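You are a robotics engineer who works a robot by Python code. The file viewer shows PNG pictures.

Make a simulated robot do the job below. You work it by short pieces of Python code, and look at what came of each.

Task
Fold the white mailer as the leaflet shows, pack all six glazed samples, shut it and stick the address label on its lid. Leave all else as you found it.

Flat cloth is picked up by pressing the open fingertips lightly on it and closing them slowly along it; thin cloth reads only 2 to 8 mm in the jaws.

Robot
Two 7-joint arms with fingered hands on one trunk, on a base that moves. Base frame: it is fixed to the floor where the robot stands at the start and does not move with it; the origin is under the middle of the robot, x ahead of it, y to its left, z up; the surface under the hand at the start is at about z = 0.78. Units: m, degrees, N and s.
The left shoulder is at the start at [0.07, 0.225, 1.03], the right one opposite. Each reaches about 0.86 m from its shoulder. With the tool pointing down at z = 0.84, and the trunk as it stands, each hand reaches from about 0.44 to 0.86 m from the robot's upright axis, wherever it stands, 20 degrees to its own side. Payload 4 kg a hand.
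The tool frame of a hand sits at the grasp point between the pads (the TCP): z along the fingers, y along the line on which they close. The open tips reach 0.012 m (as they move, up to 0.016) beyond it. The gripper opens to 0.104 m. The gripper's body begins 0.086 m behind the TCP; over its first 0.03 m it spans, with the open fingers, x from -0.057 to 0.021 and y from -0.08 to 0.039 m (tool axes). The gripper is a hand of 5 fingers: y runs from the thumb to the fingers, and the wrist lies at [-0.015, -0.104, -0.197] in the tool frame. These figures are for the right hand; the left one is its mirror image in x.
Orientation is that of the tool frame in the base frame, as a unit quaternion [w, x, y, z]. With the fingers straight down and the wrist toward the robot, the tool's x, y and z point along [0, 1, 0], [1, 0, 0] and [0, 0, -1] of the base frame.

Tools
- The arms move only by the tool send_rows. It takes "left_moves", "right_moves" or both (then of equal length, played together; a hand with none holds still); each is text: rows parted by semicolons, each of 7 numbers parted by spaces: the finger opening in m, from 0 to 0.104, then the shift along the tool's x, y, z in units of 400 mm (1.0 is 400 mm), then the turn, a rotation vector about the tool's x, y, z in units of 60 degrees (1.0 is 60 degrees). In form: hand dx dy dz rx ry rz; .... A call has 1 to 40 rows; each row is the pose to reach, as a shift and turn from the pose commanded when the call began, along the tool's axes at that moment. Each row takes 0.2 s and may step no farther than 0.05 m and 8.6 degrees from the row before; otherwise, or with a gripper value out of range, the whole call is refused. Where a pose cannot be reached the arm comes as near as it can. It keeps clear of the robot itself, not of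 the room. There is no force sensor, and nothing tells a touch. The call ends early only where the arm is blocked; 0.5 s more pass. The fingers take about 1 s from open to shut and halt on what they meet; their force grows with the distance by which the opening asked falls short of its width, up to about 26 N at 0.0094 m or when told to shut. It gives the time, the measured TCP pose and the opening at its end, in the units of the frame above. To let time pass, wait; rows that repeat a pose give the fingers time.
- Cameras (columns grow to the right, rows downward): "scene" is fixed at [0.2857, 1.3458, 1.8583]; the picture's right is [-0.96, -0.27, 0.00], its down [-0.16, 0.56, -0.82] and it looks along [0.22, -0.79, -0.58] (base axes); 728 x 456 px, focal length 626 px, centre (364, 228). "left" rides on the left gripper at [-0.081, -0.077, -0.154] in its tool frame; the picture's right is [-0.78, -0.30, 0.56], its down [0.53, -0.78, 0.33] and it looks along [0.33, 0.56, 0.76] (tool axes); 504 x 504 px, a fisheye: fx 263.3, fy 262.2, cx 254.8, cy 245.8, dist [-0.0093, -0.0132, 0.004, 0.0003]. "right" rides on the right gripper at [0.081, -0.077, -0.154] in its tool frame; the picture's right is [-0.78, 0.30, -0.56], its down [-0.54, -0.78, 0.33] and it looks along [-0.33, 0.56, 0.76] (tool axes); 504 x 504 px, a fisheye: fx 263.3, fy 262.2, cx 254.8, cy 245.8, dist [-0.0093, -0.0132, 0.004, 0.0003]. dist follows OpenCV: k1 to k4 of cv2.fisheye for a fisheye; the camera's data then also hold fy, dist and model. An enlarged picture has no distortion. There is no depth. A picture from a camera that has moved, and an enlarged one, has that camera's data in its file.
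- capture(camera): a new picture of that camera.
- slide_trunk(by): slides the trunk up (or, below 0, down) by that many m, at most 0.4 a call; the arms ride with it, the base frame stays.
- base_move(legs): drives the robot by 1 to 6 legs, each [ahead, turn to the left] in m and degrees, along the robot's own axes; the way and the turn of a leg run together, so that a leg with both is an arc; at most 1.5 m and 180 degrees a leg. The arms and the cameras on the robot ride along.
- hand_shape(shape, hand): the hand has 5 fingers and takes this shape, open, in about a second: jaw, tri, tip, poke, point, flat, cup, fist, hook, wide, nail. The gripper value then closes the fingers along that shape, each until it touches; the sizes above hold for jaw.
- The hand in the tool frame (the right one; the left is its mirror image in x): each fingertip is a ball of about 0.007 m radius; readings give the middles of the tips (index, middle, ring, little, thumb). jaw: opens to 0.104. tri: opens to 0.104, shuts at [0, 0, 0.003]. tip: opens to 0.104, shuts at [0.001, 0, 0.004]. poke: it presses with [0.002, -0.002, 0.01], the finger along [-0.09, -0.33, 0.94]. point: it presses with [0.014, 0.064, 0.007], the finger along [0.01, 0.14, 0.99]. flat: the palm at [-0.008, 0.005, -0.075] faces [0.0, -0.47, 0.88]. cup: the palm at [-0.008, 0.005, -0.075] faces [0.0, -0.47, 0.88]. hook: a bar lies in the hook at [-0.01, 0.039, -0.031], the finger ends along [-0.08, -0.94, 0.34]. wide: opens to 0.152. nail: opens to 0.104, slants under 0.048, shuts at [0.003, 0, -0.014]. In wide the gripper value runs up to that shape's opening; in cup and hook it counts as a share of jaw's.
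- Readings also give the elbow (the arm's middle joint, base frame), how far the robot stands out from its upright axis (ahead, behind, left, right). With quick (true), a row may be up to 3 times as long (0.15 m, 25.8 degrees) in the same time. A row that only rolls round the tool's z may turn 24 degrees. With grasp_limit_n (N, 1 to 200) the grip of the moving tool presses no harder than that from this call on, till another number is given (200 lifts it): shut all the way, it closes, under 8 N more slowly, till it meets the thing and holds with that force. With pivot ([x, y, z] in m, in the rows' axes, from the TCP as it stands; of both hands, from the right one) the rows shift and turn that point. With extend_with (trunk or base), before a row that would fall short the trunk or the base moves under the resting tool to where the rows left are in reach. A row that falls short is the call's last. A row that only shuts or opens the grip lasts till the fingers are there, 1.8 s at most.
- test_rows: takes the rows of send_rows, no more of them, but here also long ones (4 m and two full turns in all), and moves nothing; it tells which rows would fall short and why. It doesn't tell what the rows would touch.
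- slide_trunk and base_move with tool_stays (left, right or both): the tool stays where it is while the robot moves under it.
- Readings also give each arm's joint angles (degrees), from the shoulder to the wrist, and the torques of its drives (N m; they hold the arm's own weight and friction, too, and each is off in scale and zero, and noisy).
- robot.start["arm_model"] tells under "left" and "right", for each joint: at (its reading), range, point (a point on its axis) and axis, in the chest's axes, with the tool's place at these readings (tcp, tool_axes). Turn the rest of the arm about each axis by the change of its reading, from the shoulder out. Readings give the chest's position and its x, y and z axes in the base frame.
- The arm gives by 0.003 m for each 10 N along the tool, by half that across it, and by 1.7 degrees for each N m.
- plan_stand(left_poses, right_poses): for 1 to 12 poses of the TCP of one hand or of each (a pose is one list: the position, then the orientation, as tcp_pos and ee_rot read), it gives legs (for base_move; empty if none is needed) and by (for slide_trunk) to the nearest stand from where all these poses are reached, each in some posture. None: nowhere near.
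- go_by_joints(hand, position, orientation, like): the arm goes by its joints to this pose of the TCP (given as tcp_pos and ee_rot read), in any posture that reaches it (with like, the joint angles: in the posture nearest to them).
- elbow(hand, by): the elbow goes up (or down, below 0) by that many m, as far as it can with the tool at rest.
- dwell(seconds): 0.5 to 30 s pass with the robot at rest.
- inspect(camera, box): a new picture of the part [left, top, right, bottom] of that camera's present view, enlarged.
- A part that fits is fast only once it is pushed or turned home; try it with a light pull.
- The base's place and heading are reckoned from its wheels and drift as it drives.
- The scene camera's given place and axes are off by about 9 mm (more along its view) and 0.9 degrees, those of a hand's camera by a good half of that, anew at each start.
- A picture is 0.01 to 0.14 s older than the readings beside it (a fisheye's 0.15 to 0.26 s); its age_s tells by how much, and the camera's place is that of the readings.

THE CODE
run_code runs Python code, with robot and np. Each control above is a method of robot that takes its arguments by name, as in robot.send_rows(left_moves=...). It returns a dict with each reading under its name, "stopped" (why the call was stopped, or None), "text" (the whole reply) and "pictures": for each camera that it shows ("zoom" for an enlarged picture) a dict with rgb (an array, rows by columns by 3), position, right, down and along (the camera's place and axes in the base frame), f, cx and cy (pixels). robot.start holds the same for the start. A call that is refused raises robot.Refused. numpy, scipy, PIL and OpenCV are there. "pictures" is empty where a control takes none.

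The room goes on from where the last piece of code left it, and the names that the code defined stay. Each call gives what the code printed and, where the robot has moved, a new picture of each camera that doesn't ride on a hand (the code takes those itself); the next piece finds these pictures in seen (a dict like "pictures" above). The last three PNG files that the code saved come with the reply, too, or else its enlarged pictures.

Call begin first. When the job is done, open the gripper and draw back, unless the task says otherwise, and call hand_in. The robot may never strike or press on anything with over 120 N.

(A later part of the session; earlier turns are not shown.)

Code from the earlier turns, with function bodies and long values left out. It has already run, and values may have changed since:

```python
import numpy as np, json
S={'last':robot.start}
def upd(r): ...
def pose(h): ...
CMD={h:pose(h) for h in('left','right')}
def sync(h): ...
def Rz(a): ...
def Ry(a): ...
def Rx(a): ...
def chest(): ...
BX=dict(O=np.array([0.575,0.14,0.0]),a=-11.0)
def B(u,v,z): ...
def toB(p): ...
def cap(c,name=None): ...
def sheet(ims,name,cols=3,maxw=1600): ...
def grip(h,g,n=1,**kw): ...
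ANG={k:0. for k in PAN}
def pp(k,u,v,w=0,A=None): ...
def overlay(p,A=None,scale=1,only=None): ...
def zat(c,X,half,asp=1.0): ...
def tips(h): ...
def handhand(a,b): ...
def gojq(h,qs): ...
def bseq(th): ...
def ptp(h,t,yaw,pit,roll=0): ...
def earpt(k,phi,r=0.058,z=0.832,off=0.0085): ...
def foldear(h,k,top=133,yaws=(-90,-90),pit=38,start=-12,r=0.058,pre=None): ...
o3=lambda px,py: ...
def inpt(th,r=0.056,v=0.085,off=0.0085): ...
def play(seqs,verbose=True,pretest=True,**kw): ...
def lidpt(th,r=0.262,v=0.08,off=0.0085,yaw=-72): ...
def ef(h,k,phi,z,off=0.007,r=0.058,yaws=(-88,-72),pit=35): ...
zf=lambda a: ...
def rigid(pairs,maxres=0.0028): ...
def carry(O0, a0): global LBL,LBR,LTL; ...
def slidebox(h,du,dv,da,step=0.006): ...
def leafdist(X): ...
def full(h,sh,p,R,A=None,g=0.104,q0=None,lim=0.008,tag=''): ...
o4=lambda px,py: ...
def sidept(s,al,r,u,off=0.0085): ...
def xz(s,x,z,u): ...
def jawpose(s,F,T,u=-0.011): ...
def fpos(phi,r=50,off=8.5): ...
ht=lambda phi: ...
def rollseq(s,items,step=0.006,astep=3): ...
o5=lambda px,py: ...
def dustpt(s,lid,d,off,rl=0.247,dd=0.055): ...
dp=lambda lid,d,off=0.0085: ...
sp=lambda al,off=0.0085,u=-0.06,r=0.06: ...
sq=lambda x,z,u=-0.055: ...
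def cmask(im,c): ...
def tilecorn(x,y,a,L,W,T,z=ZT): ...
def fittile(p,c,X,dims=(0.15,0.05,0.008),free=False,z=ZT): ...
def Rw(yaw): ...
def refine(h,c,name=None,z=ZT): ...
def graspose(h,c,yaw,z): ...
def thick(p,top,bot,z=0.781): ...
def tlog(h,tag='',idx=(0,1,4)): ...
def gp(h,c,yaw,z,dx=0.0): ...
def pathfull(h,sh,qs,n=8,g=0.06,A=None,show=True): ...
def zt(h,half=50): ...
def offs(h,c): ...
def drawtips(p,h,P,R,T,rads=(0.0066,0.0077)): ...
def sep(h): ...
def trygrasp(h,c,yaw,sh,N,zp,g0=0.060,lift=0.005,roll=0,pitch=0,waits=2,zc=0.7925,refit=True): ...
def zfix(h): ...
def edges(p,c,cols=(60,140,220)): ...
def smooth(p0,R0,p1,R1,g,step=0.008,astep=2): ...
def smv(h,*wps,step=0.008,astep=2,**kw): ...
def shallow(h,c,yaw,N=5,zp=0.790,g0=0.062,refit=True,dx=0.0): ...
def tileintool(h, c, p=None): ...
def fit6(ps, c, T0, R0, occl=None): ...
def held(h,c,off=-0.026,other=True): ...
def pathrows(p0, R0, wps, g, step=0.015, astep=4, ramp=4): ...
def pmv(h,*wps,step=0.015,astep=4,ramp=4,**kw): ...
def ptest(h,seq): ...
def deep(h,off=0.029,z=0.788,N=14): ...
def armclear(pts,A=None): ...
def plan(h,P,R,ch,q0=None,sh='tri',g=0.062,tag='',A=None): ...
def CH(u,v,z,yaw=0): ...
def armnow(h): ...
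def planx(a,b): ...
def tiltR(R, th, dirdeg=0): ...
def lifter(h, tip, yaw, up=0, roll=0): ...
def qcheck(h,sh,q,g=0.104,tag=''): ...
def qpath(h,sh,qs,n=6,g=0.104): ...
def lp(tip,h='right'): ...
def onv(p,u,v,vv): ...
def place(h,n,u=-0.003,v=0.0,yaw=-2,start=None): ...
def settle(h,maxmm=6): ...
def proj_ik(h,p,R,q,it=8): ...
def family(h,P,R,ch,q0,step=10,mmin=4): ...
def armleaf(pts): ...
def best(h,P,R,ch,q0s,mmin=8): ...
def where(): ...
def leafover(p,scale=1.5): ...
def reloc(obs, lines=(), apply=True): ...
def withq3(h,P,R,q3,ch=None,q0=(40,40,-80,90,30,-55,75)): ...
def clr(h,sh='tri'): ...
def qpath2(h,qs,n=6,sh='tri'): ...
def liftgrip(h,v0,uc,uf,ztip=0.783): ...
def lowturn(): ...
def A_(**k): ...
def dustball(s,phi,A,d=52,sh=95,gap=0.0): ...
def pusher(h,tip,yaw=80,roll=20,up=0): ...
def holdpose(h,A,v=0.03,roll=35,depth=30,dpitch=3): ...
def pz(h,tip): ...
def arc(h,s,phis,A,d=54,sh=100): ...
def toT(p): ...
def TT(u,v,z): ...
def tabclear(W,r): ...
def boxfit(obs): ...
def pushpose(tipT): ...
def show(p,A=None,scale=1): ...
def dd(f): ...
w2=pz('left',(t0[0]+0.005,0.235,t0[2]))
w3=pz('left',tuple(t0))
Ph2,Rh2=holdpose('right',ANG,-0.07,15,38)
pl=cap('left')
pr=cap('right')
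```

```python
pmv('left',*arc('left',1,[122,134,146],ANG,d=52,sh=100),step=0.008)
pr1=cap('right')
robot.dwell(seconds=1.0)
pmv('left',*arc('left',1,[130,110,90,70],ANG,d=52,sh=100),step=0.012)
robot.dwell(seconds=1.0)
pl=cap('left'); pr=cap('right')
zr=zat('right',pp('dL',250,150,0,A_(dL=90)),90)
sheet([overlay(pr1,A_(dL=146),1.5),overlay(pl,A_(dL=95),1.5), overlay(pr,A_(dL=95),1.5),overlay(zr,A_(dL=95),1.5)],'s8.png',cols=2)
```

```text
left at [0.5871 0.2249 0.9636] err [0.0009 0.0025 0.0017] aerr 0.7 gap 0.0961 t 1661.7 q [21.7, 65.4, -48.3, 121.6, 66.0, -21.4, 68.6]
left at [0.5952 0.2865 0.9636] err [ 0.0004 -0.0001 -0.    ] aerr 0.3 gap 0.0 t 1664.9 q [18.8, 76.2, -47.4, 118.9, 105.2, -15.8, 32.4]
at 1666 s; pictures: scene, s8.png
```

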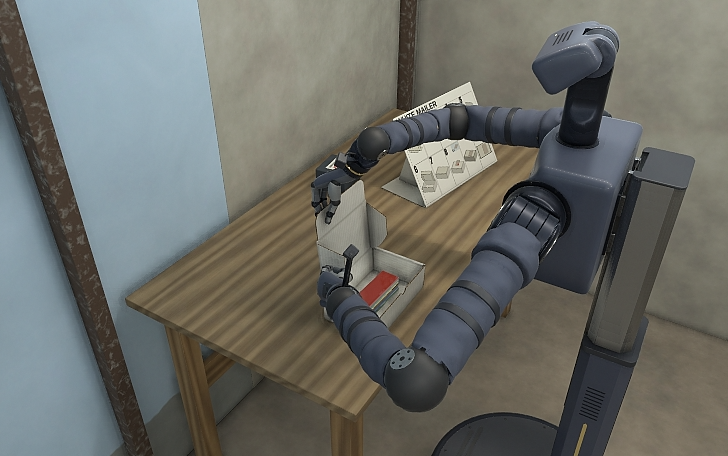

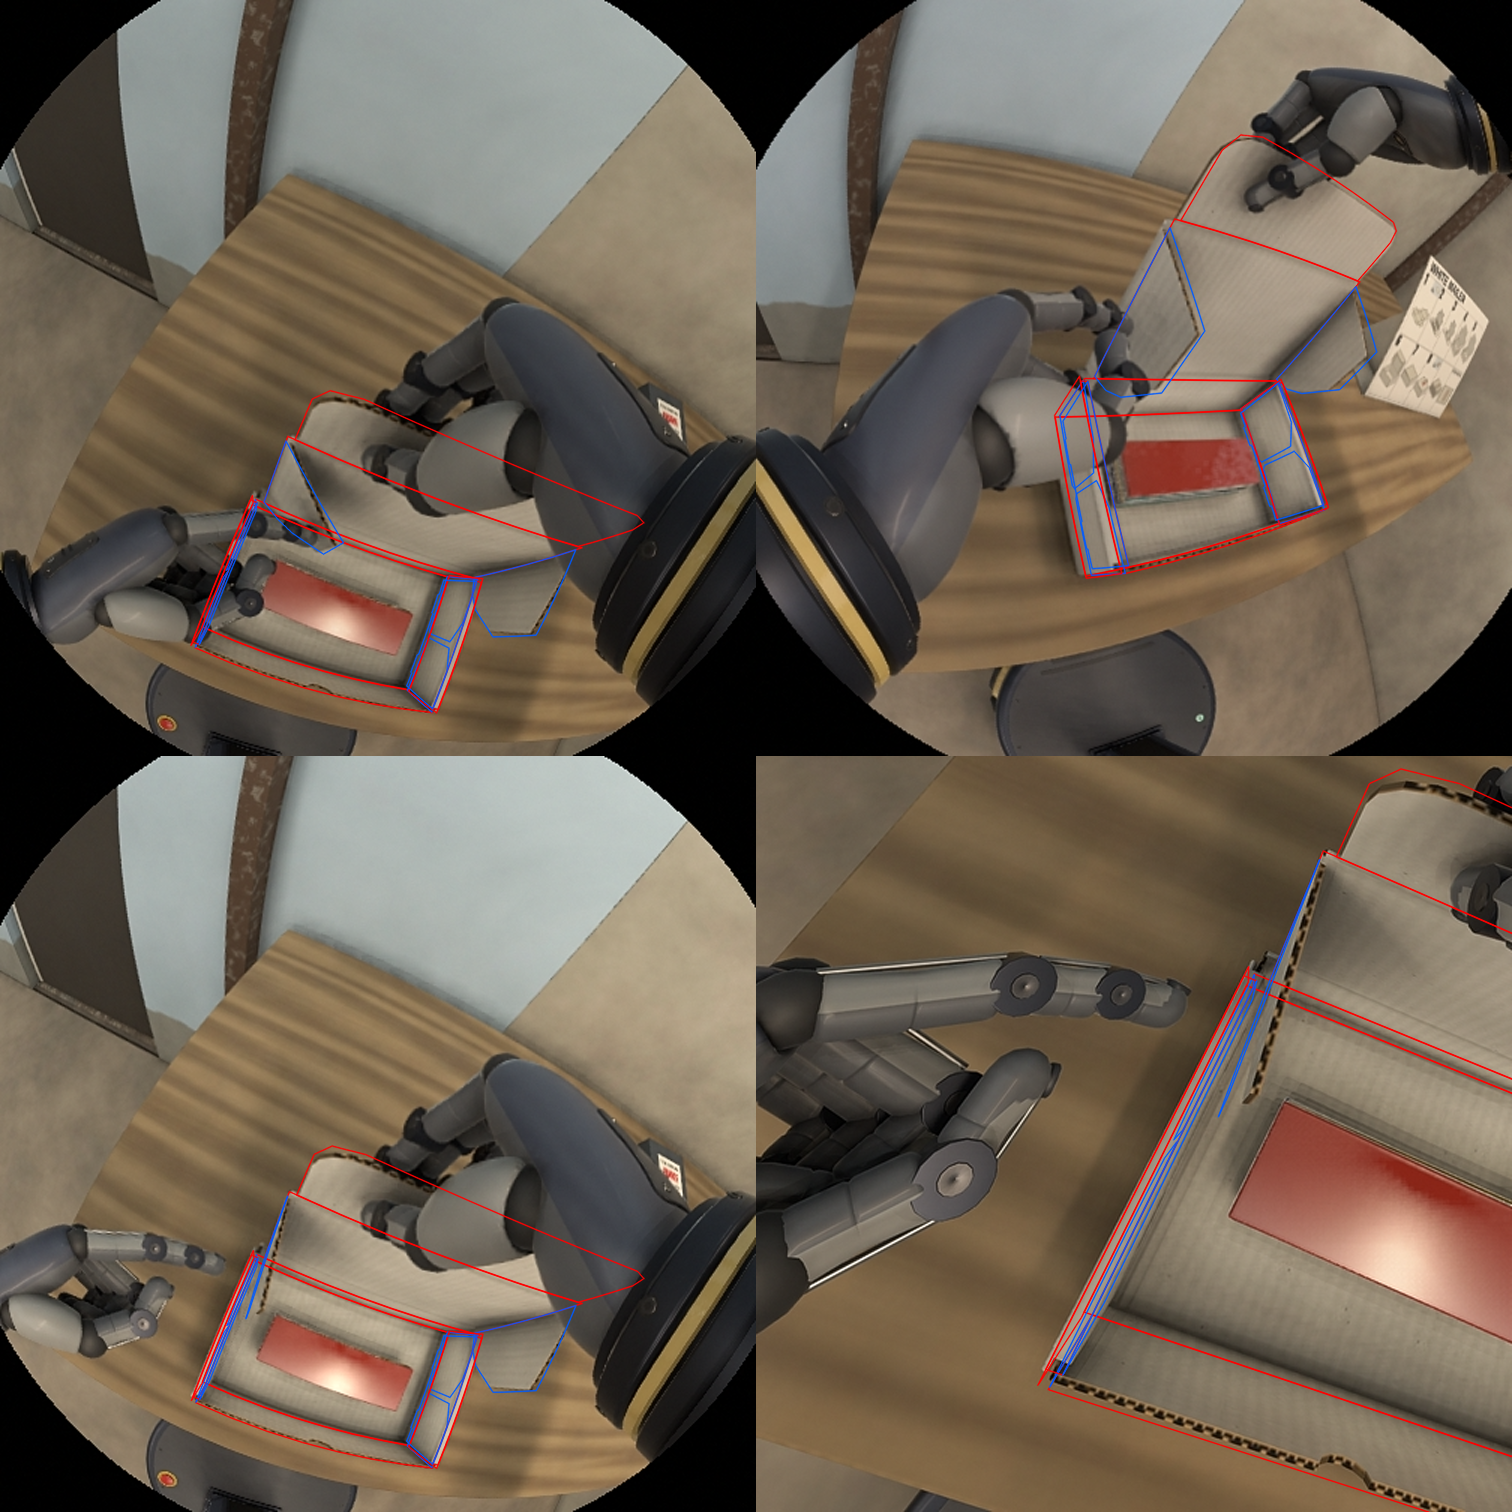

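```python
ANG['dL']=100; ANG['dR']=100
pmv('left',pz('left',(0.08,0.25,0.99)))
ch=chest()
def tuckpose(h,lid,th,v,roll,depth,lead):
    A=A_(lid=lid,tuck=th)
    return holdpose(h,A,v,roll,depth,dpitch=3-lead),A
for lead in (0,10):
    (Pq,Rq),Aq=tuckpose('right',-10,3,0,15,28,lead); print(lead,np.round((Rz(-BX['a'])@Rq)[:,2],2))
for roll in (15,25):
  q=np.array(S['last']['right_joint angles'])
  for lid,th,lead in [(-10,3,0),(-10,20,8),(-11,40,8),(-12,60,6),(-13,80,0),(-14,100,-8)]:
    (Pq,Rq),Aq=tuckpose('right',lid,th,-0.0,roll,30,lead)
    q=plan('right',Pq,Rq,ch,q,sh='jaw',g=0.02,tag=f'{th}',A=Aq)
```

```text
left at [0.6572 0.3867 0.9869] err [-0.0007 -0.0006 -0.0003] aerr 0.3 gap 0.0 t 1668.6 q [8.7, 81.3, -30.1, 102.9, 142.0, -33.0, -1.6]
0 [-0.07  0.26 -0.96]
10 [-0.23  0.26 -0.94]
3 [ 0.108 -0.001  1.05 ] [ 82  20 -80  99  53 -79  85] m36 arm(box,leaf) (145, 'tuck', 308) handleaf 445 elb [-0.06 -0.36  1.2 ] {'lid': ('ringD', 30), 'tuck': ('idxD', 6)}
20 [ 0.096 -0.001  1.05 ] [ 83  22 -85 108  42 -79  93] m36 arm(box,leaf) (143, 'tuck', 308) handleaf 451 elb [-0.07 -0.37  1.21] {'lid': ('ringD', 28), 'tuck': ('ringD', 6)}
40 [ 0.085 -0.001  1.045] [ 77  23 -90 118  14 -84 101] m26 arm(box,leaf) (141, 'tuck', 296) handleaf 459 elb [-0.07 -0.38  1.17] {'lid': ('ringD', 28), 'tuck': ('ringD', 6)}
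60 [ 0.076 -0.001  1.036] [ 60  22 -91 120 -23 -86  97] m24 arm(box,leaf) (140, 'tuck', 282) handleaf 462 elb [-0.11 -0.38  1.09] {'lid': ('ringD', 29), 'tuck': ('ringD', 6)}
80 [ 0.071 -0.001  1.023] [ 43  22 -90 109 -65 -77 102] m35 arm(box,leaf) (97, 'front', 294) handleaf 463 elb [-0.16 -0.37  1.02] {'lid': ('ringD', 30), 'tuck': ('idxD', 6)}
100 [ 0.071 -0.001  1.008] [  36   17  -88   85 -103  -81  121] m34 arm(box,leaf) (-14, 'front', 308) handleaf 421 elb [-0.19 -0.35  0.99] {'front': ('wrist', -13), 'lid': ('thD', 25), 'tuck': ('litM', 4), 'eFR': ('wrist', 16), 'sR': ('wrist', 19), 'spR': ('wrist', 15), 'iR': ('wrist', 15)}
3 [ 0.108 -0.001  1.05 ] [ 76  25 -75 103  51 -72  87] m41 arm(box,leaf) (134, 'tuck', 296) handleaf 432 elb [-0.08 -0.39  1.17] {'lid': ('ringD', 26), 'tuck': ('idxD', 6)}
20 [ 0.096 -0.001  1.05 ] [ 74  27 -78 111  38 -72  93] m33 arm(box,leaf) (132, 'tuck', 294) handleaf 437 elb [-0.08 -0.4   1.17] {'lid': ('ringD', 24), 'tuck': ('ringD', 5)}
40 [ 0.085 -0.001  1.045] [ 66  28 -81 120   8 -74  98] m24 arm(box,leaf) (132, 'tuck', 287) handleaf 444 elb [-0.1  -0.41  1.12] {'lid': ('ringD', 24), 'tuck': ('ringD', 5)}
60 [ 0.077 -0.001  1.036] [ 52  28 -84 121 -27 -71  99] m23 arm(box,leaf) (132, 'tuck', 287) handleaf 449 elb [-0.14 -0.41  1.06] {'lid': ('ringD', 24), 'tuck': ('ringD', 6)}
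80 [ 0.071 -0.001  1.023] [ 40  27 -85 109 -70 -64 111] m34 arm(box,leaf) (88, 'front', 301) handleaf 437 elb [-0.18 -0.4   1.01] {'lid': ('ringD', 26), 'tuck': ('idxD', 6)}
100 [ 0.071 -0.001  1.008] [  39   21  -89   86 -105  -76  131] m39 arm(box,leaf) (-20, 'front', 299) handleaf 388 elb [-0.18 -0.37  1.  ] {'front': ('wrist', -19), 'lid': ('thD', 25), 'tuck': ('litP', 4), 'eFR': ('wrist', -11), 'dR': ('palm', 31), 'sR': ('wrist', -10), 'spR': ('wrist', -13), 'iR': ('wrist', -13)}
at 1669 s; pictures: scene
```

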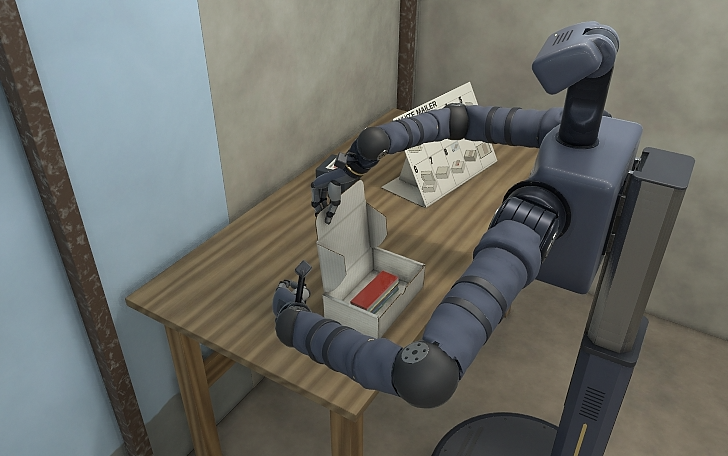

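```python
def tuckpose(h,lid,th,v,roll,depth,lead):
    A=A_(lid=lid,tuck=th)
    return holdpose(h,A,v,roll,depth,dpitch=lead),A
TK=[(-10,3,3),(-10,12,8),(-10,24,12),(-11,40,12),(-12,56,8),(-13,72,4),(-14,86,-2),(-15,98,-9)]
for roll in (15,):
  q=np.array(S['last']['right_joint angles'])
  for lid,th,lead in TK:
    (Pq,Rq),Aq=tuckpose('right',lid,th,-0.0,roll,28,lead)
    q=plan('right',Pq,Rq,ch,q,sh='jaw',g=0.02,tag=f'{th}',A=Aq)
print(handhand(('right','jaw',Pq,Rq,0.02),('left','point',*CMD['left'],0.104)))
```

```text
3 [ 0.108 -0.001  1.052] [ 82  20 -80  99  53 -79  85] m36 arm(box,leaf) (146, 'tuck', 309) handleaf 446 elb [-0.06 -0.36  1.21] {'lid': ('ringD', 32), 'tuck': ('idxD', 6)}
12 [ 0.101 -0.001  1.053] [ 82  22 -86 110  36 -79  95] m34 arm(box,leaf) (149, 'tuck', 306) handleaf 452 elb [-0.07 -0.37  1.2 ] {'lid': ('ringD', 34), 'tuck': ('idxM', 5)}
24 [ 0.091 -0.001  1.051] [ 76  23 -90 118  12 -84 100] m26 arm(box,leaf) (148, 'tuck', 295) handleaf 459 elb [-0.07 -0.38  1.17] {'lid': ('thD', 34), 'tuck': ('litM', 3)}
40 [ 0.083 -0.001  1.046] [ 64  22 -90 120 -15 -86  97] m24 arm(box,leaf) (146, 'tuck', 283) handleaf 463 elb [-0.1  -0.38  1.11] {'lid': ('thD', 34), 'tuck': ('litM', 3)}
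56 [ 0.077 -0.001  1.039] [ 51  22 -86 118 -36 -81  93] m25 arm(box,leaf) (141, 'dR', 285) handleaf 464 elb [-0.13 -0.38  1.05] {'lid': ('ringD', 34), 'tuck': ('idxM', 5)}
72 [ 0.072 -0.001  1.029] [ 41  22 -84 113 -57 -74  95] m30 arm(box,leaf) (124, 'sR', 297) handleaf 464 elb [-0.17 -0.38  1.01] {'lid': ('ringD', 33), 'tuck': ('idxD', 6)}
86 [ 0.071 -0.001  1.02 ] [ 34  21 -81 108 -70 -70  99] m35 arm(box,leaf) (95, 'front', 308) handleaf 462 elb [-0.2  -0.37  0.99] {'lid': ('ringD', 31), 'tuck': ('ringD', 6)}
98 [ 0.071 -0.001  1.011] [ 31  20 -78 104 -79 -67 103] m39 arm(box,leaf) (72, 'front', 317) handleaf 460 elb [-0.21 -0.37  0.98] {'lid': ('ringD', 29), 'tuck': ('ringD', 5)}
('idxD', 'idxD', 234)
at 1669 s; pictures: none, as the robot has not moved
```

```python
grip('right',0.05,2)
(Pq,Rq),Aq=tuckpose('right',-10,3,0.0,15,28,3)
P0,R0r=CMD['right']
pmv('right',(P0+np.array([0,0,0.012]),R0r),(Pq,Rq))
grip('right',0.02,1)
grip('right',0.0,3,grasp_limit_n=24)
print(np.round(tips('right'),4))
W_=[tuckpose('right',l,t,0.0,15,28,ld)[0] for l,t,ld in TK]
pmv('right',*W_[1:3],step=0.006,astep=3)
print(np.round(tips('right'),4))
Aq=A_(lid=-10,tuck=24)
pl=cap('left'); zs=zat('scene',B(0.06,0,0.96),70)
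sheet([overlay(pl,Aq,1.5), zs['rgb']],'s9.png',cols=2)
```

```text
right at [0.6913 0.1792 1.045 ] err [-0.001  -0.0026  0.0026] aerr 0.5 gap 0.0485 t 1670.4 q [79.3, 8.6, -78.4, 90.6, 48.5, -81.4, 86.2]
right at [0.6731 0.1125 1.0545] err [-0.0003 -0.0019  0.0022] aerr 0.4 gap 0.0486 t 1672.5 q [78.2, 19.8, -75.3, 99.6, 50.8, -82.0, 82.9]
right at [0.6733 0.113  1.0547] err [-0.0001 -0.0014  0.0024] aerr 0.4 gap 0.0201 t 1674.0 q [78.3, 19.8, -75.3, 99.5, 50.8, -82.1, 82.9]
right at [0.6732 0.1137 1.0551] err [-0.0002 -0.0007  0.0028] aerr 0.4 gap 0.0003 t 1676.3 q [78.2, 19.9, -75.3, 99.7, 50.9, -81.8, 82.6]
[[ 0.1116  0.0003  1.0527]
 [ 0.1118 -0.0114  1.0492]
 [ 0.1112 -0.0275  1.0471]
 [ 0.1123 -0.0467  1.0559]
 [ 0.0994 -0.0007  1.0538]]
right at [0.6563 0.1171 1.0561] err [-0.0012 -0.002   0.005 ] aerr 0.6 gap 0.0003 t 1679.3 q [74.8, 23.2, -87.5, 118.3, 12.3, -83.9, 98.6]
[[ 0.0958  0.0059  1.0571]
 [ 0.0968 -0.0131  1.052 ]
 [ 0.0967 -0.0298  1.0492]
 [ 0.0942 -0.0481  1.0572]
 [ 0.084  -0.0023  1.0508]]
at 1679 s; pictures: scene, s9.png
```

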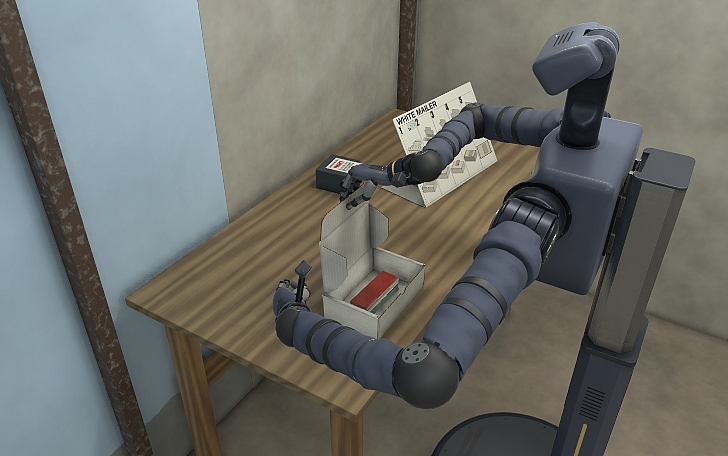

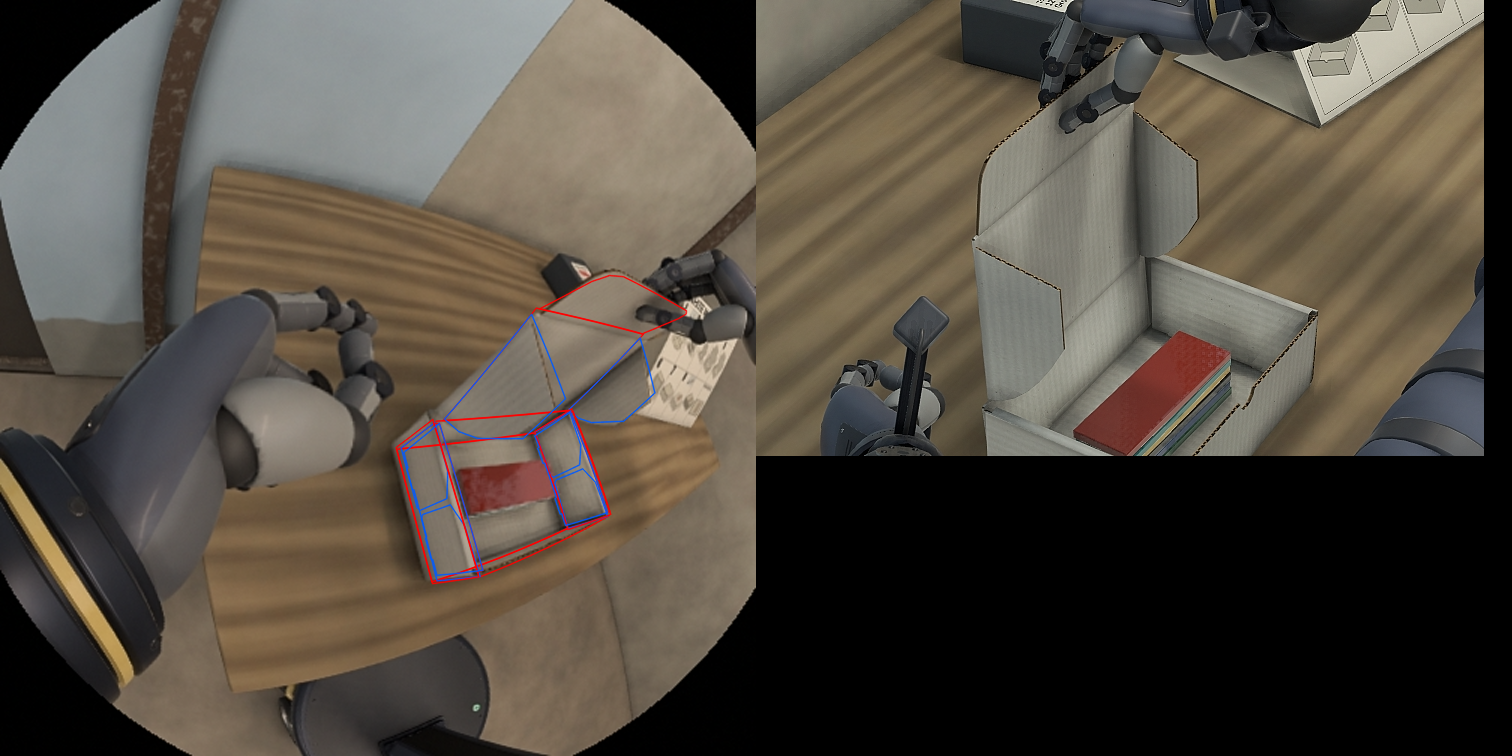

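```python
pmv('right',*W_[3:5],step=0.006,astep=3)
print(np.round(tips('right'),4))
Aq=A_(lid=-12,tuck=56)
pl=cap('left'); zs=zat('scene',B(0.06,0,0.96),70)
sheet([overlay(pl,Aq,1.5), zs['rgb']],'s10.png',cols=2)
```

```text
right at [0.641  0.121  1.0462] err [-0.0025 -0.0023  0.0074] aerr 0.1 gap 0.0003 t 1682.2 q [68.8, 21.6, -103.1, 119.3, -27.6, -90.6, 106.9]
[[ 0.0788  0.0058  1.0489]
 [ 0.0826 -0.0131  1.046 ]
 [ 0.0826 -0.0309  1.044 ]
 [ 0.0775 -0.0473  1.0501]
 [ 0.0721 -0.0022  1.04  ]]
at 1682 s; pictures: scene, s10.png
```

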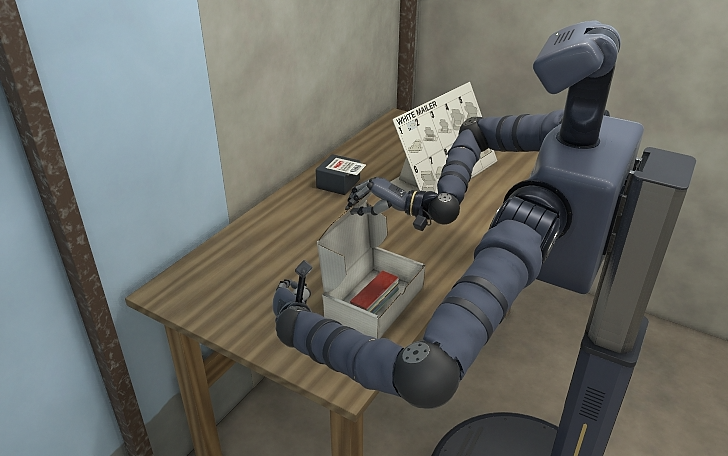

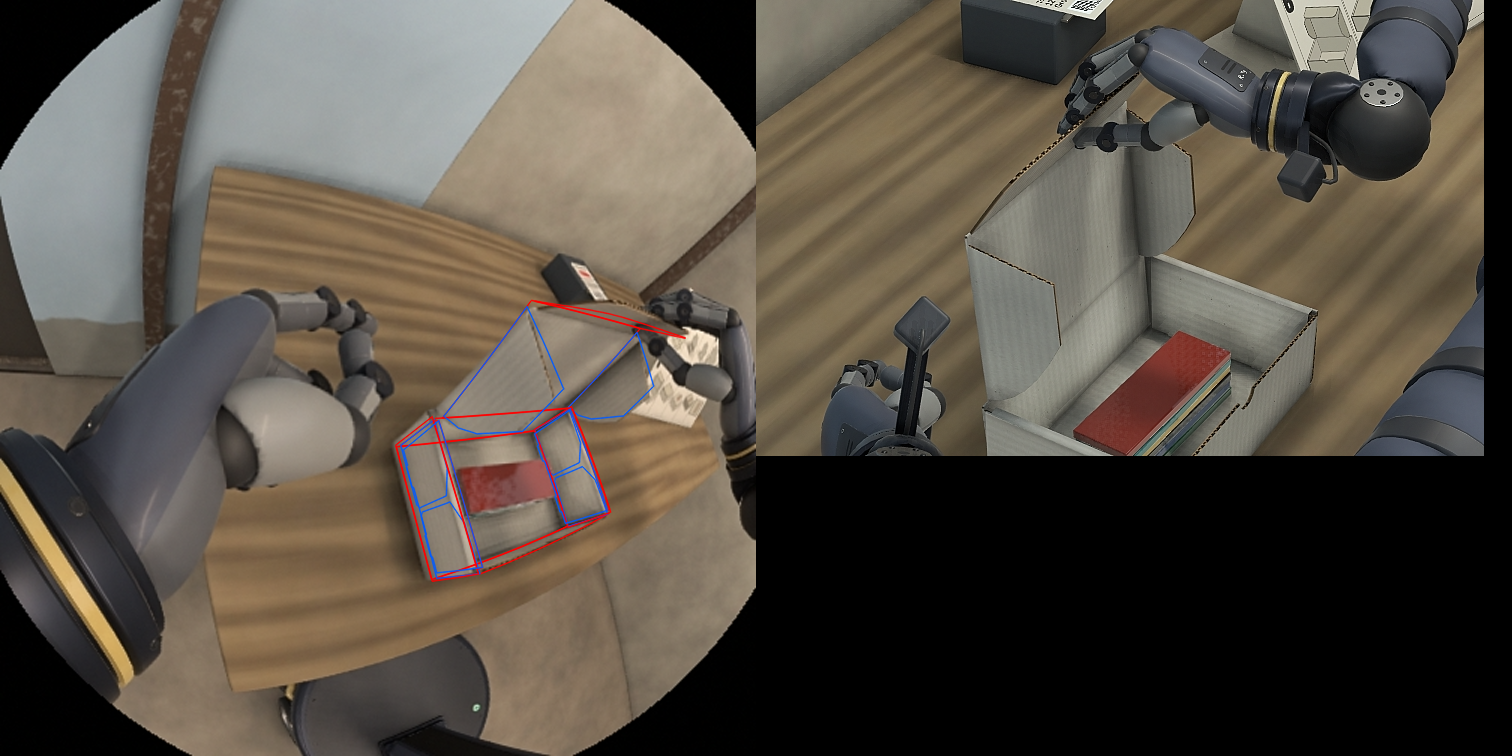

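```python
print(S['last']['chest position'], S['last']['trunk travel left (down, up)'])
print(toB(pose('left')[0]), toB(CMD['left'][0]))
print(toB(pose('right')[0]), toB(CMD['right'][0]))
print(S['last']['right_joint torques'])
print(dd(settle)[:1200]); print(dd(sync)[:800])
print(S['last']['text'][:1500])
```

```text
[0.1228, 0.228, 1.2467] [-0.74, 0.2]
[0.0155 0.2551 0.9877] [0.0148 0.2563 0.9872]
[ 0.075  -0.0037  1.0462] [ 0.0767 -0.0008  1.0388]
[9.19, -0.82, 2.78, 0.55, 0.66, -0.08, 0.02]
0  upd + NULL robot dwell + NULL|self 0.5 'seconds', 1 1 POP_TOP CMD h BINARY_SUBSCR 2 p, R p copy + NULL|self 0 p dict + NULL S 'last' BINARY_SUBSCR 1 r0  range + NULL int + NULL maxmm 1.5 / 1 1 GET_ITER to L3 k  p 0 0, 0, 0.0015 1 - p mv + NULL h, p R 2 False 'verbose', 3 POP_TOP wrench + NULL h, r0 2 F print + NULL 'z %.4f' p 2 BINARY_SUBSCR % np round + NULL|self F 1 2 2 POP_TOP  F 2 BINARY_SUBSCR 2.2 > to L2 to L1 POP_TOP None  END_FOR POP_TOP None
0 pose + NULL h 1 CMD h STORE_SUBSCR None
t: 1682.2
left_tcp_pos: [0.6581, 0.386, 0.9877]
left_ee_rot: [0.252, 0.667, 0.547, -0.439]
left_finger_gap: 0.0
left_shape: point
left_fingertips: [[-0.0141, 0.0625, 0.0005], [0.0096, -0.007, -0.0575], [0.0247, -0.0099, -0.0616], [0.0369, -0.0103, -0.0678], [-0.018, 0.0311, -0.0263]]
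left_joint angles: [8.7, 81.2, -30.1, 102.7, 142.0, -33.1, -1.8]
left_joint torques: [6.87, 15.42, 7.84, 0.96, 0.39, 0.05, 0.41]
left_elbow: [0.3665, 0.7316, 1.1909]
right_tcp_pos: [0.641, 0.121, 1.0462]
right_ee_rot: [0.278, 0.681, 0.578, 0.354]
right_finger_gap: 0.0003
right_shape: jaw
right_fingertips: [[0.0089, 0.0045, 0.0038], [-0.0106, 0.0045, 0.0035], [-0.0282, 0.003, 0.0001], [-0.042, 0.0047, -0.0117], [0.0011, -0.0066, 0.0019]]
right_joint angles: [68.8, 21.6, -103.1, 119.3, -27.6, -90.6, 106.9]
right_joint torques: [9.19, -0.82, 2.78, 0.55, 0.66, -0.08, 0.02]
right_elbow: [0.3804, -0.1861, 1.13]
right joints allow a turn about the tool's z of: [80.0, -190.0]
trunk travel left (down, up): [-0.74, 0.2]
robot x, y, heading: [0.126, 0.2302, -15.7]
stands out: [0.547, 0.27, 0.615, 0.393]
chest position: [0.1228, 0.228, 1.2467]
chest axes: [[0.9623, -0.2721, 0.0012], [0.2721, 0.9623, 0.0004], [-0.0012, 0.0, 1.0]]
at 1682 s; pictures: none, as the robot has not moved
```

```python
upd(robot.dwell(seconds=1.0))
print(S['last']['chest position'])
print(toB(pose('left')[0]), toB(CMD['left'][0]))
print(toB(pose('right')[0]), toB(CMD['right'][0]))
print(S['last']['right_joint torques'])
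zl=zat('left',pp('tuck',330,50,0,Aq),80)
pr=cap('right')
sheet([overlay(zl,Aq,1.5), overlay(pr,Aq,1.5)],'s11.png',cols=2)
```

```text
[0.1231, 0.2292, 1.2468]
[0.0148 0.2564 0.9887] [0.0148 0.2563 0.9872]
[ 0.0743 -0.0027  1.0465] [ 0.0767 -0.0008  1.0388]
[9.39, 0.66, 3.1, 0.46, 0.69, -0.62, -0.04]
at 1683 s; pictures: scene, s11.png
```

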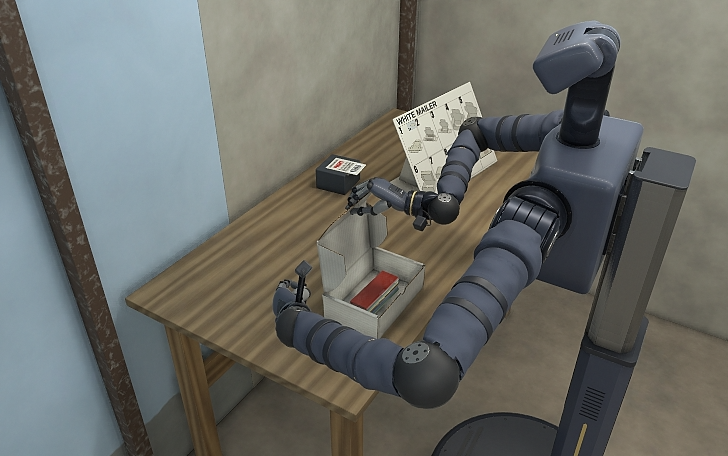

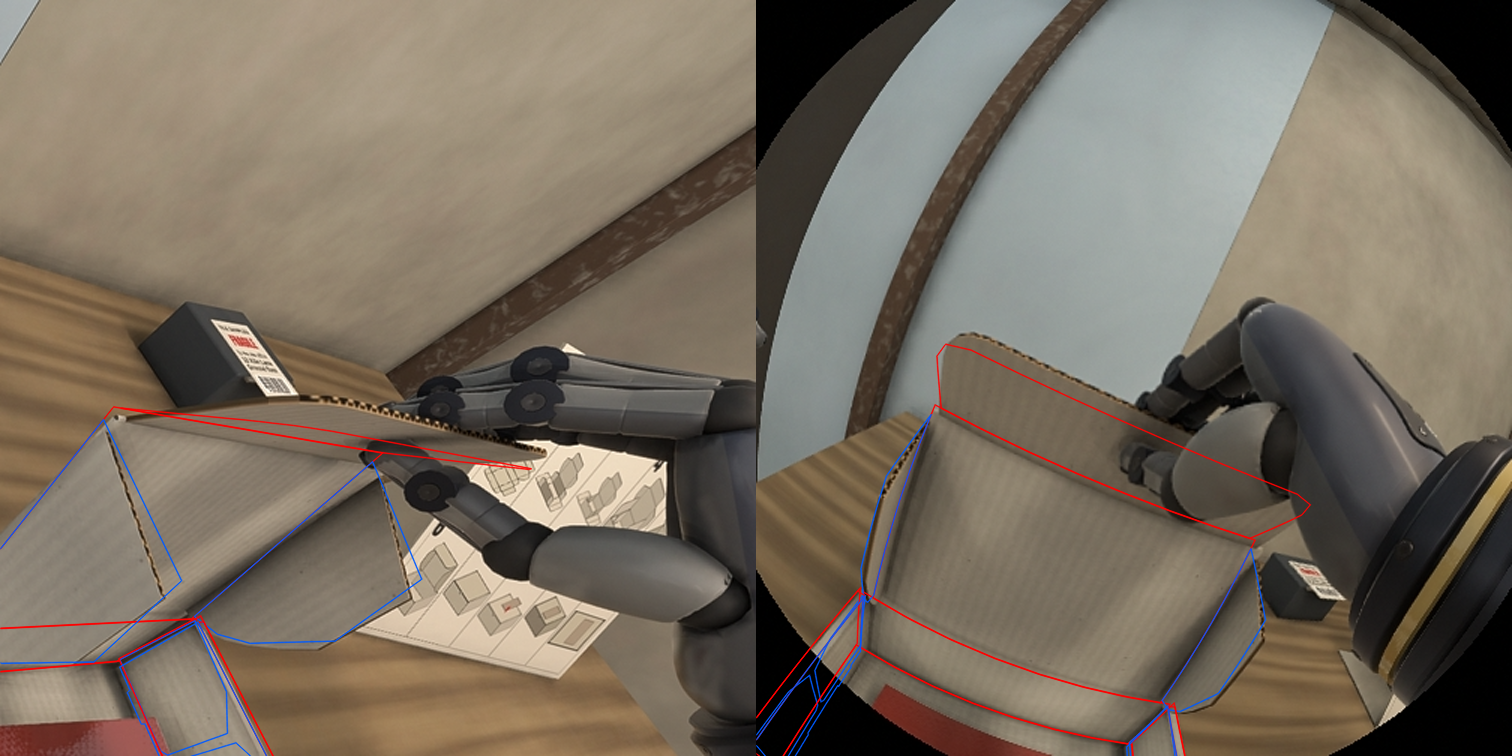

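```python
sync('right'); sync('left')
pmv('right',*W_[5:7],step=0.006,astep=3)
print(np.round(tips('right'),4), S['last']['chest position'])
Aq=A_(lid=-14,tuck=86)
zl=zat('left',pp('tuck',330,50,0,Aq),110); zs=zat('scene',B(0.04,0,0.94),70)
sheet([overlay(zl,Aq,1.5), zs['rgb']],'s12.png',cols=2)
```

```text
right at [0.6376 0.1231 1.0171] err [-0.0002 -0.0019 -0.0027] aerr 1.1 gap 0.0003 t 1685.3 q [63.7, 17.4, -113.3, 107.5, -52.1, -96.4, 113.1]
[[ 0.0728  0.0065  1.0195]
 [ 0.0779 -0.0142  1.0184]
 [ 0.0797 -0.0294  1.0178]
 [ 0.0698 -0.047   1.0209]
 [ 0.0703 -0.0027  1.0082]] [0.1232, 0.228, 1.2432]
at 1685 s; pictures: scene, s12.png
```

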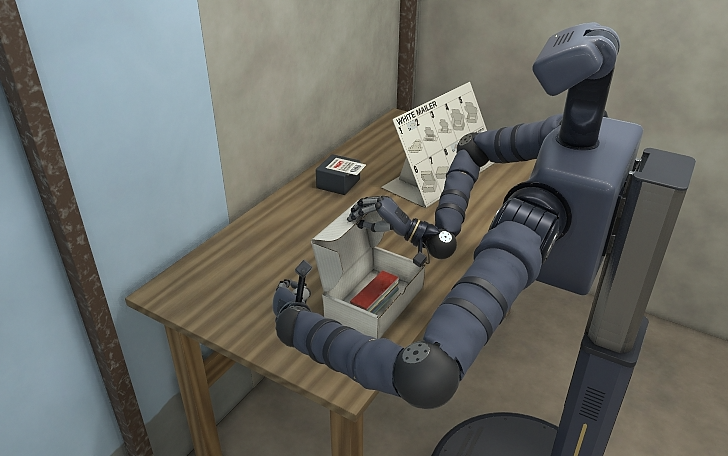

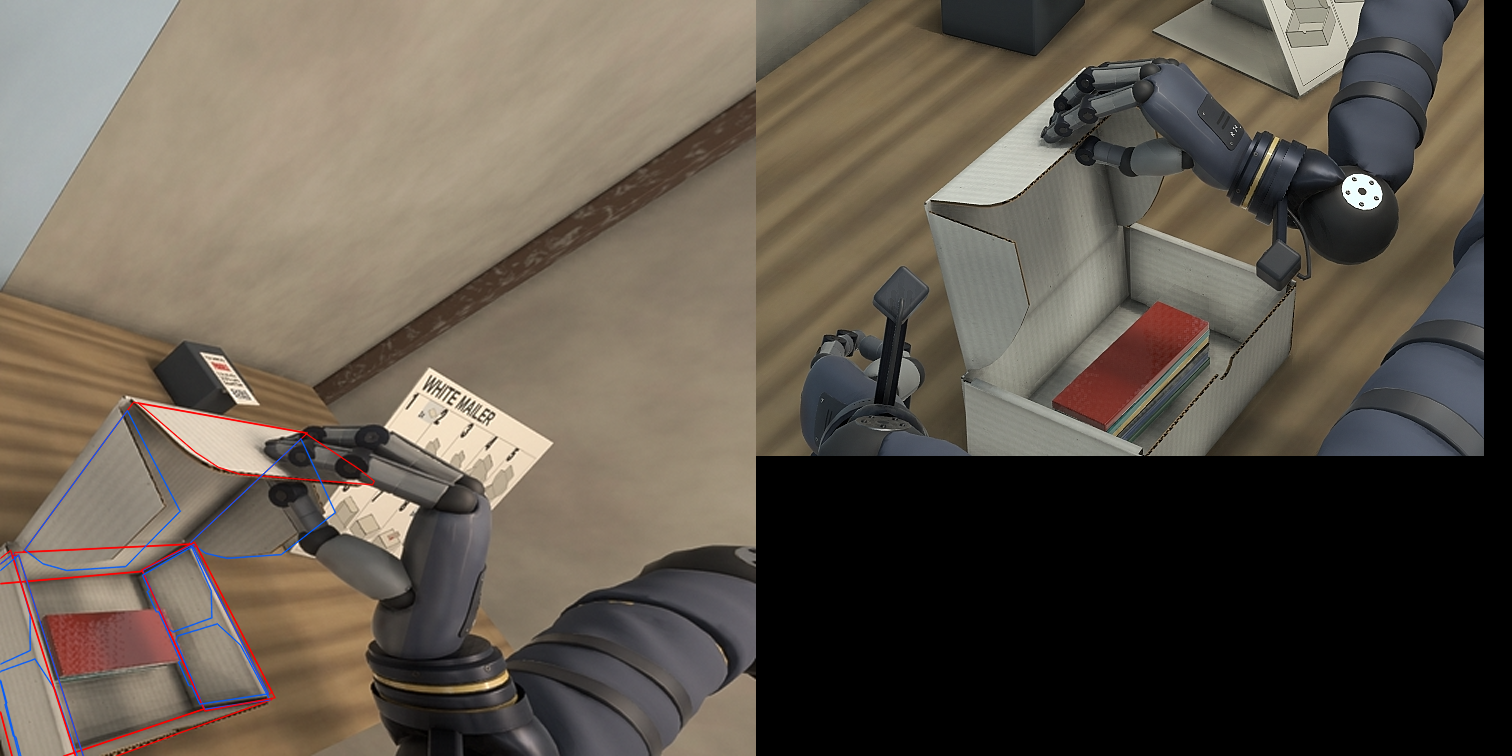

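```python
pmv('right',W_[7],step=0.006,astep=3)
Aq=A_(lid=-15,tuck=98)
zl1=zat('left',pp('tuck',330,50,0,Aq),110)
robot.dwell(seconds=1.0)
wb=[tuckpose('right',l,t,0.0,15,28,ld)[0] for l,t,ld in [(-14,86,-2),(-13,74,0),(-12,65,0)]]
pmv('right',*wb,step=0.008,astep=4)
grip('right',0.05,2)
Pq,Rq=wb[-1]
pmv('right',(Pq-0.06*Rq[:,2],Rq))
Aq2=A_(lid=-12,tuck=63)
zl=zat('left',pp('tuck',330,50,0,Aq2),110); pr=cap('right'); pl=cap('left')
sheet([overlay(zl1,Aq,1.5),overlay(zl,Aq2,1.5), overlay(pr,Aq2,1.5),overlay(pl,Aq2,1.5)],'s13.png',cols=2)
```

```text
right at [0.6385 0.1242 1.0095] err [-0.     -0.0006 -0.0017] aerr 0.7 gap 0.0003 t 1686.9 q [62.7, 16.1, -115.7, 103.2, -56.6, -97.8, 115.8]
right at [0.6403 0.1233 1.0304] err [ 0.001  -0.0013 -0.0035] aerr 0.4 gap 0.0003 t 1689.9 q [66.8, 20.5, -104.3, 117.2, -30.7, -91.3, 107.8]
right at [0.642  0.1244 1.0285] err [ 0.0027 -0.0002 -0.0054] aerr 0.8 gap 0.0497 t 1691.6 q [66.7, 20.3, -104.2, 117.0, -30.6, -91.6, 107.9]
right at [0.5924 0.1227 1.0637] err [ 0.0019 -0.0003 -0.0051] aerr 0.7 gap 0.05 t 1693.3 q [67.9, 21.7, -104.3, 128.8, -30.3, -100.3, 103.0]
at 1693 s; pictures: scene, s13.png
```

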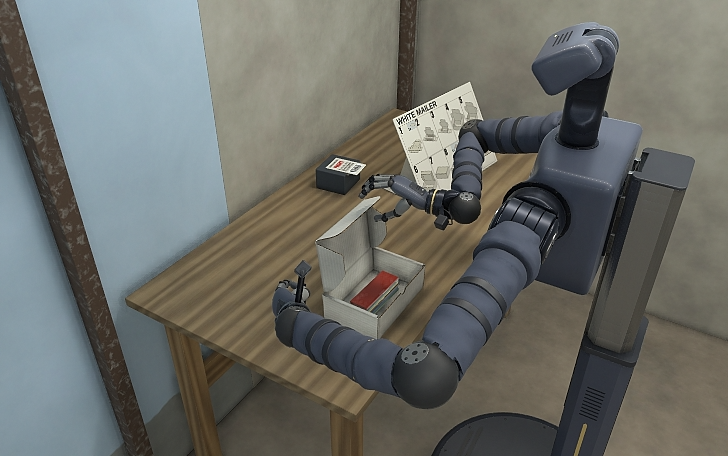

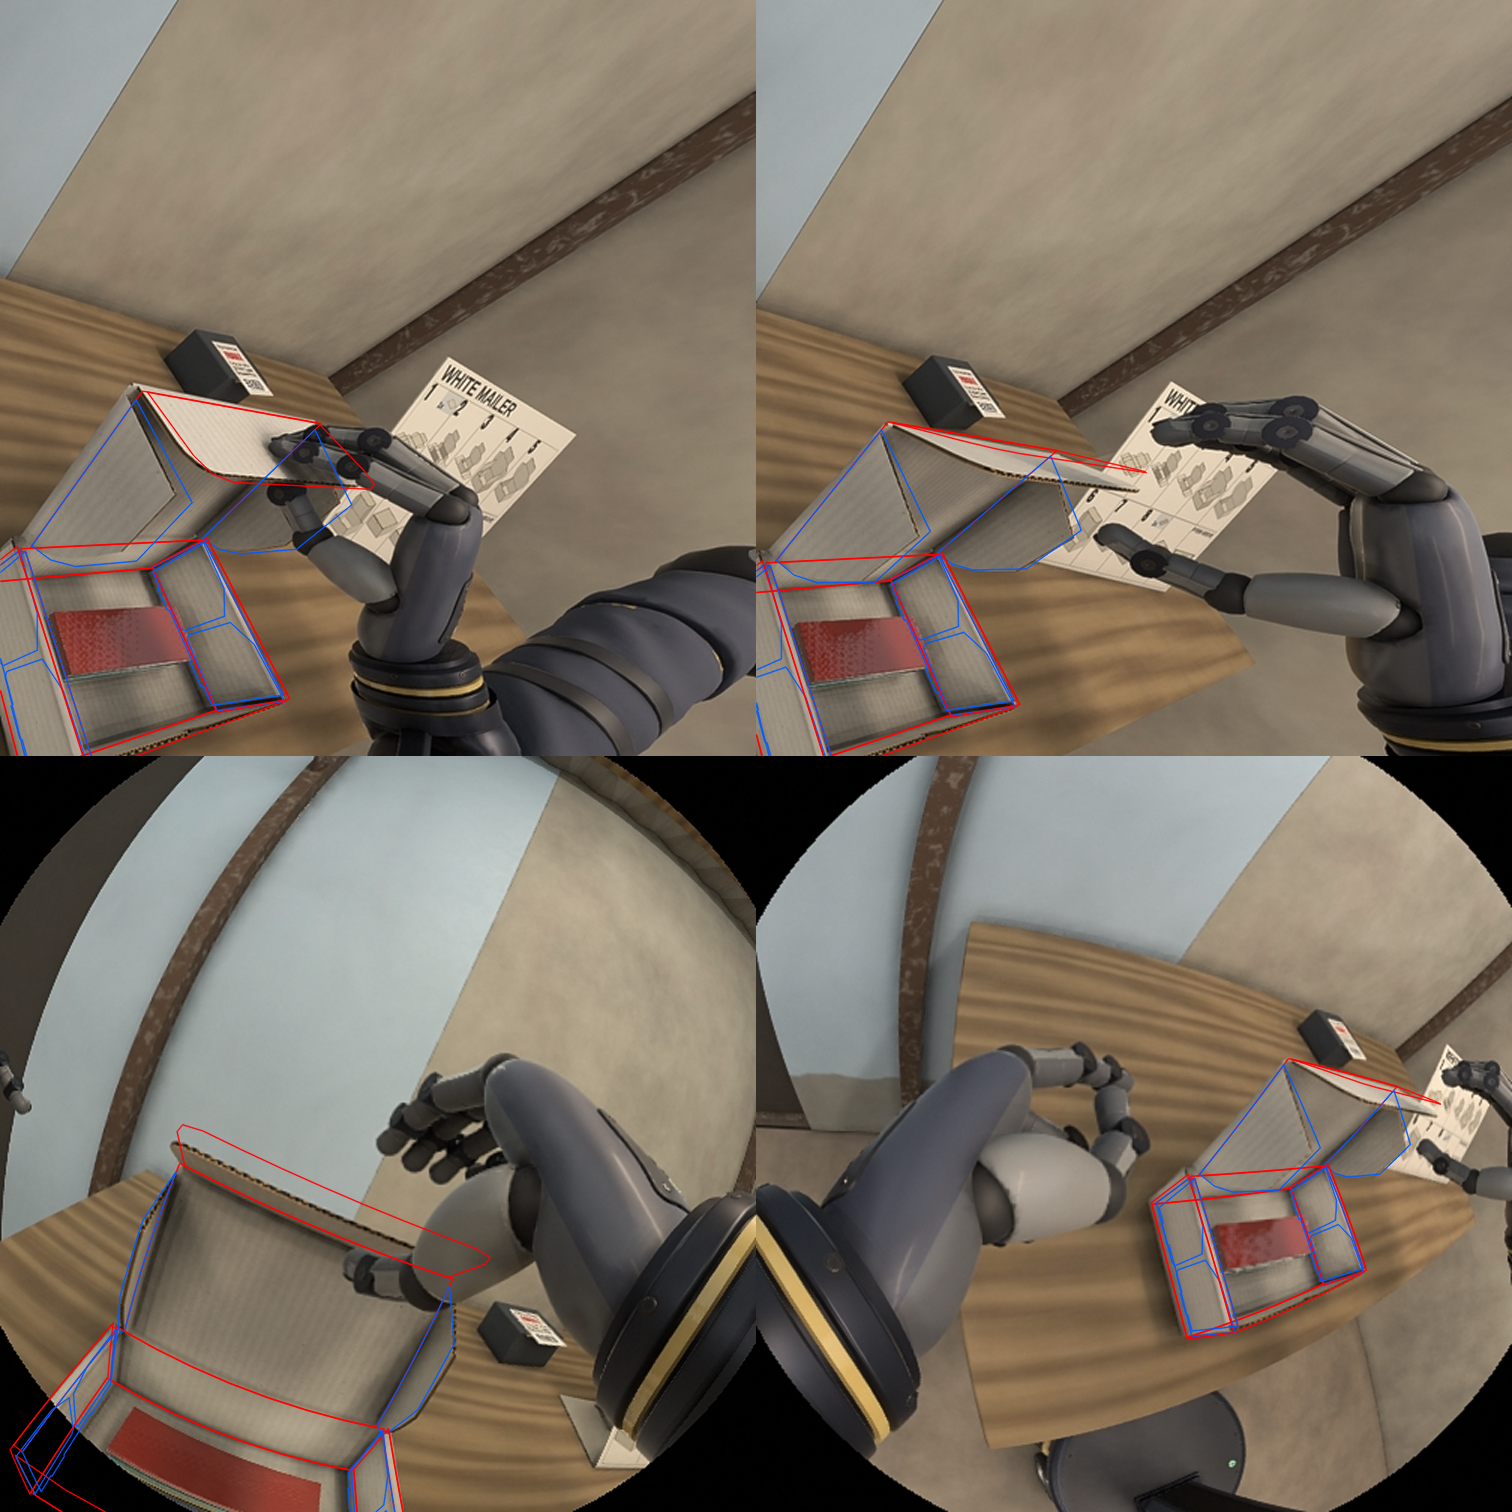

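```python
sync('right')
ANG.update(lid=-12,tuck=75)
def Fc(a,sh,v=0.0,gap=0): return np.array(toB(pp('lid',153+sh,v*1000,-(8.5+gap),A_(lid=a))))
def Tc(a,th,d,v=0.0,gap=0): return np.array(toB(pp('tuck',303.5+d,v*1000,-(8.5+gap),A_(lid=a,tuck=th))))
def RV(pit,roll=0):
    # hand pointing down, pitched so that z swings toward +u by pit; roll leans the wrist to the right
    z=np.array([np.sin(np.radians(pit)),0,-np.cos(np.radians(pit))]); y=np.array([np.cos(np.radians(pit)),0,np.sin(np.radians(pit))])
    R=np.stack([np.cross(y,z),y,z],1)@Ry(roll)
    return Rz(BX['a'])@R
def vfing(F,pit,g,roll=5):
    R=RV(pit,roll); return B(*F)-R@np.array([0,g/2+0.007,0.0035]),R
def vthumb(T_,pit,g,roll=5):
    R=RV(pit,roll); return B(*T_)-R@np.array([0,-g/2-0.008,0.0025]),R
print(np.round(Rz(-BX['a'])@RV(0,10),2))
ch=chest(); q=np.array([78,20,-75,100,51,-82,83.])
for a,sh,pit in [(-12,136,0),(0,135,0),(15,130,0),(30,122,0),(45,112,0),(58,102,0)]:
    Pq,Rq=vfing(Fc(a,sh,0.01),pit,0.104,8)
    q=plan('right',Pq,Rq,ch,q,sh='jaw',g=0.104,tag=f'{a}',A=A_(lid=a))
for a,th in [(58,75),(58,90),(58,106),(62,106),(68,106)]:
    T_=Tc(a,th,42,0.01); 
    for sh in (100,90,80):
        F_=Fc(a,sh,0.01); c=F_-T_
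        print(a,th,sh,'chord %.3f pitch %.1f'%(np.linalg.norm(c),np.degrees(np.arctan2(c[2],c[0]))),end=' | ')
    print(np.round(T_,3),'tip',np.round(toB(pp('tuck',373,0,0,A_(lid=a,tuck=th))),4))
print('front top',toB(pp('front',-152,0,0,ANG)))
```

```text
[[ 0.    1.    0.  ]
 [ 0.98 -0.    0.17]
 [ 0.17  0.   -0.98]]
-12 [0.054 0.01  0.995] [ 80  17 -89 108  43 -86  96] m29 arm(box,leaf) (129, 'tuck', 305) handleaf 460 elb [-0.06 -0.34  1.19] {'lid': ('idxM', -9), 'tuck': ('idxM', -8)}
0 [0.026 0.01  0.998] [ 84  16 -94 113  45 -86 103] m28 arm(box,leaf) (137, 'tuck', 313) handleaf 465 elb [-0.05 -0.34  1.21] {'lid': ('idxM', -6), 'tuck': ('idxM', -6)}
15 [-0.008  0.01   0.991] [ 86  15 -98 118  45 -88 110] m25 arm(box,leaf) (150, 'tuck', 319) handleaf 471 elb [-0.05 -0.34  1.22] {'lid': ('idxM', -3), 'tuck': ('idxM', -3)}
30 [-0.036  0.01   0.973] [  85   14 -101  122   43  -90  116] m21 arm(box,leaf) (162, 'tuck', 320) handleaf 473 elb [-0.05 -0.33  1.21] {'lid': ('ringD', 0), 'tuck': ('idxM', 4)}
45 [-0.056  0.01   0.949] [  82   12 -104  123   38  -92  119] m20 arm(box,leaf) (164, 'lid', 314) handleaf 472 elb [-0.05 -0.32  1.19] {'lid': ('midD', -1), 'tuck': ('idxM', 14)}
58 [-0.064  0.01   0.925] [  76   12 -104  123   33  -93  118] m21 arm(box,leaf) (159, 'lid', 305) handleaf 469 elb [-0.06 -0.32  1.16] {'lid': ('midD', -1), 'tuck': ('idxM', 27)}
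58 75 100 chord 0.084 pitch 2.0 | 58 75 90 chord 0.092 pitch -1.5 | 58 75 80 chord 0.101 pitch -4.4 | [-0.088  0.01   0.917] tip [-0.102  -0.      0.8924]
58 90 100 chord 0.078 pitch 8.6 | 58 90 90 chord 0.086 pitch 4.2 | 58 90 80 chord 0.094 pitch 0.6 | [-0.081  0.01   0.909] tip [-0.088   0.      0.8808]
58 106 100 chord 0.070 pitch 15.4 | 58 106 90 chord 0.077 pitch 9.9 | 58 106 80 chord 0.084 pitch 5.4 | [-0.071  0.01   0.902] tip [-0.0703 -0.      0.8729]
62 106 100 chord 0.070 pitch 19.4 | 62 106 90 chord 0.077 pitch 13.9 | 62 106 80 chord 0.084 pitch 9.4 | [-0.073  0.01   0.891] tip [-0.0708  0.      0.8627]
68 106 100 chord 0.070 pitch 25.4 | 68 106 90 chord 0.077 pitch 19.9 | 68 106 80 chord 0.084 pitch 15.4 | [-0.076  0.01   0.875] tip [-0.0703  0.      0.8473]
front top [-0.0791 -0.      0.859 ]
at 1693 s; pictures: none, as the robot has not moved
```

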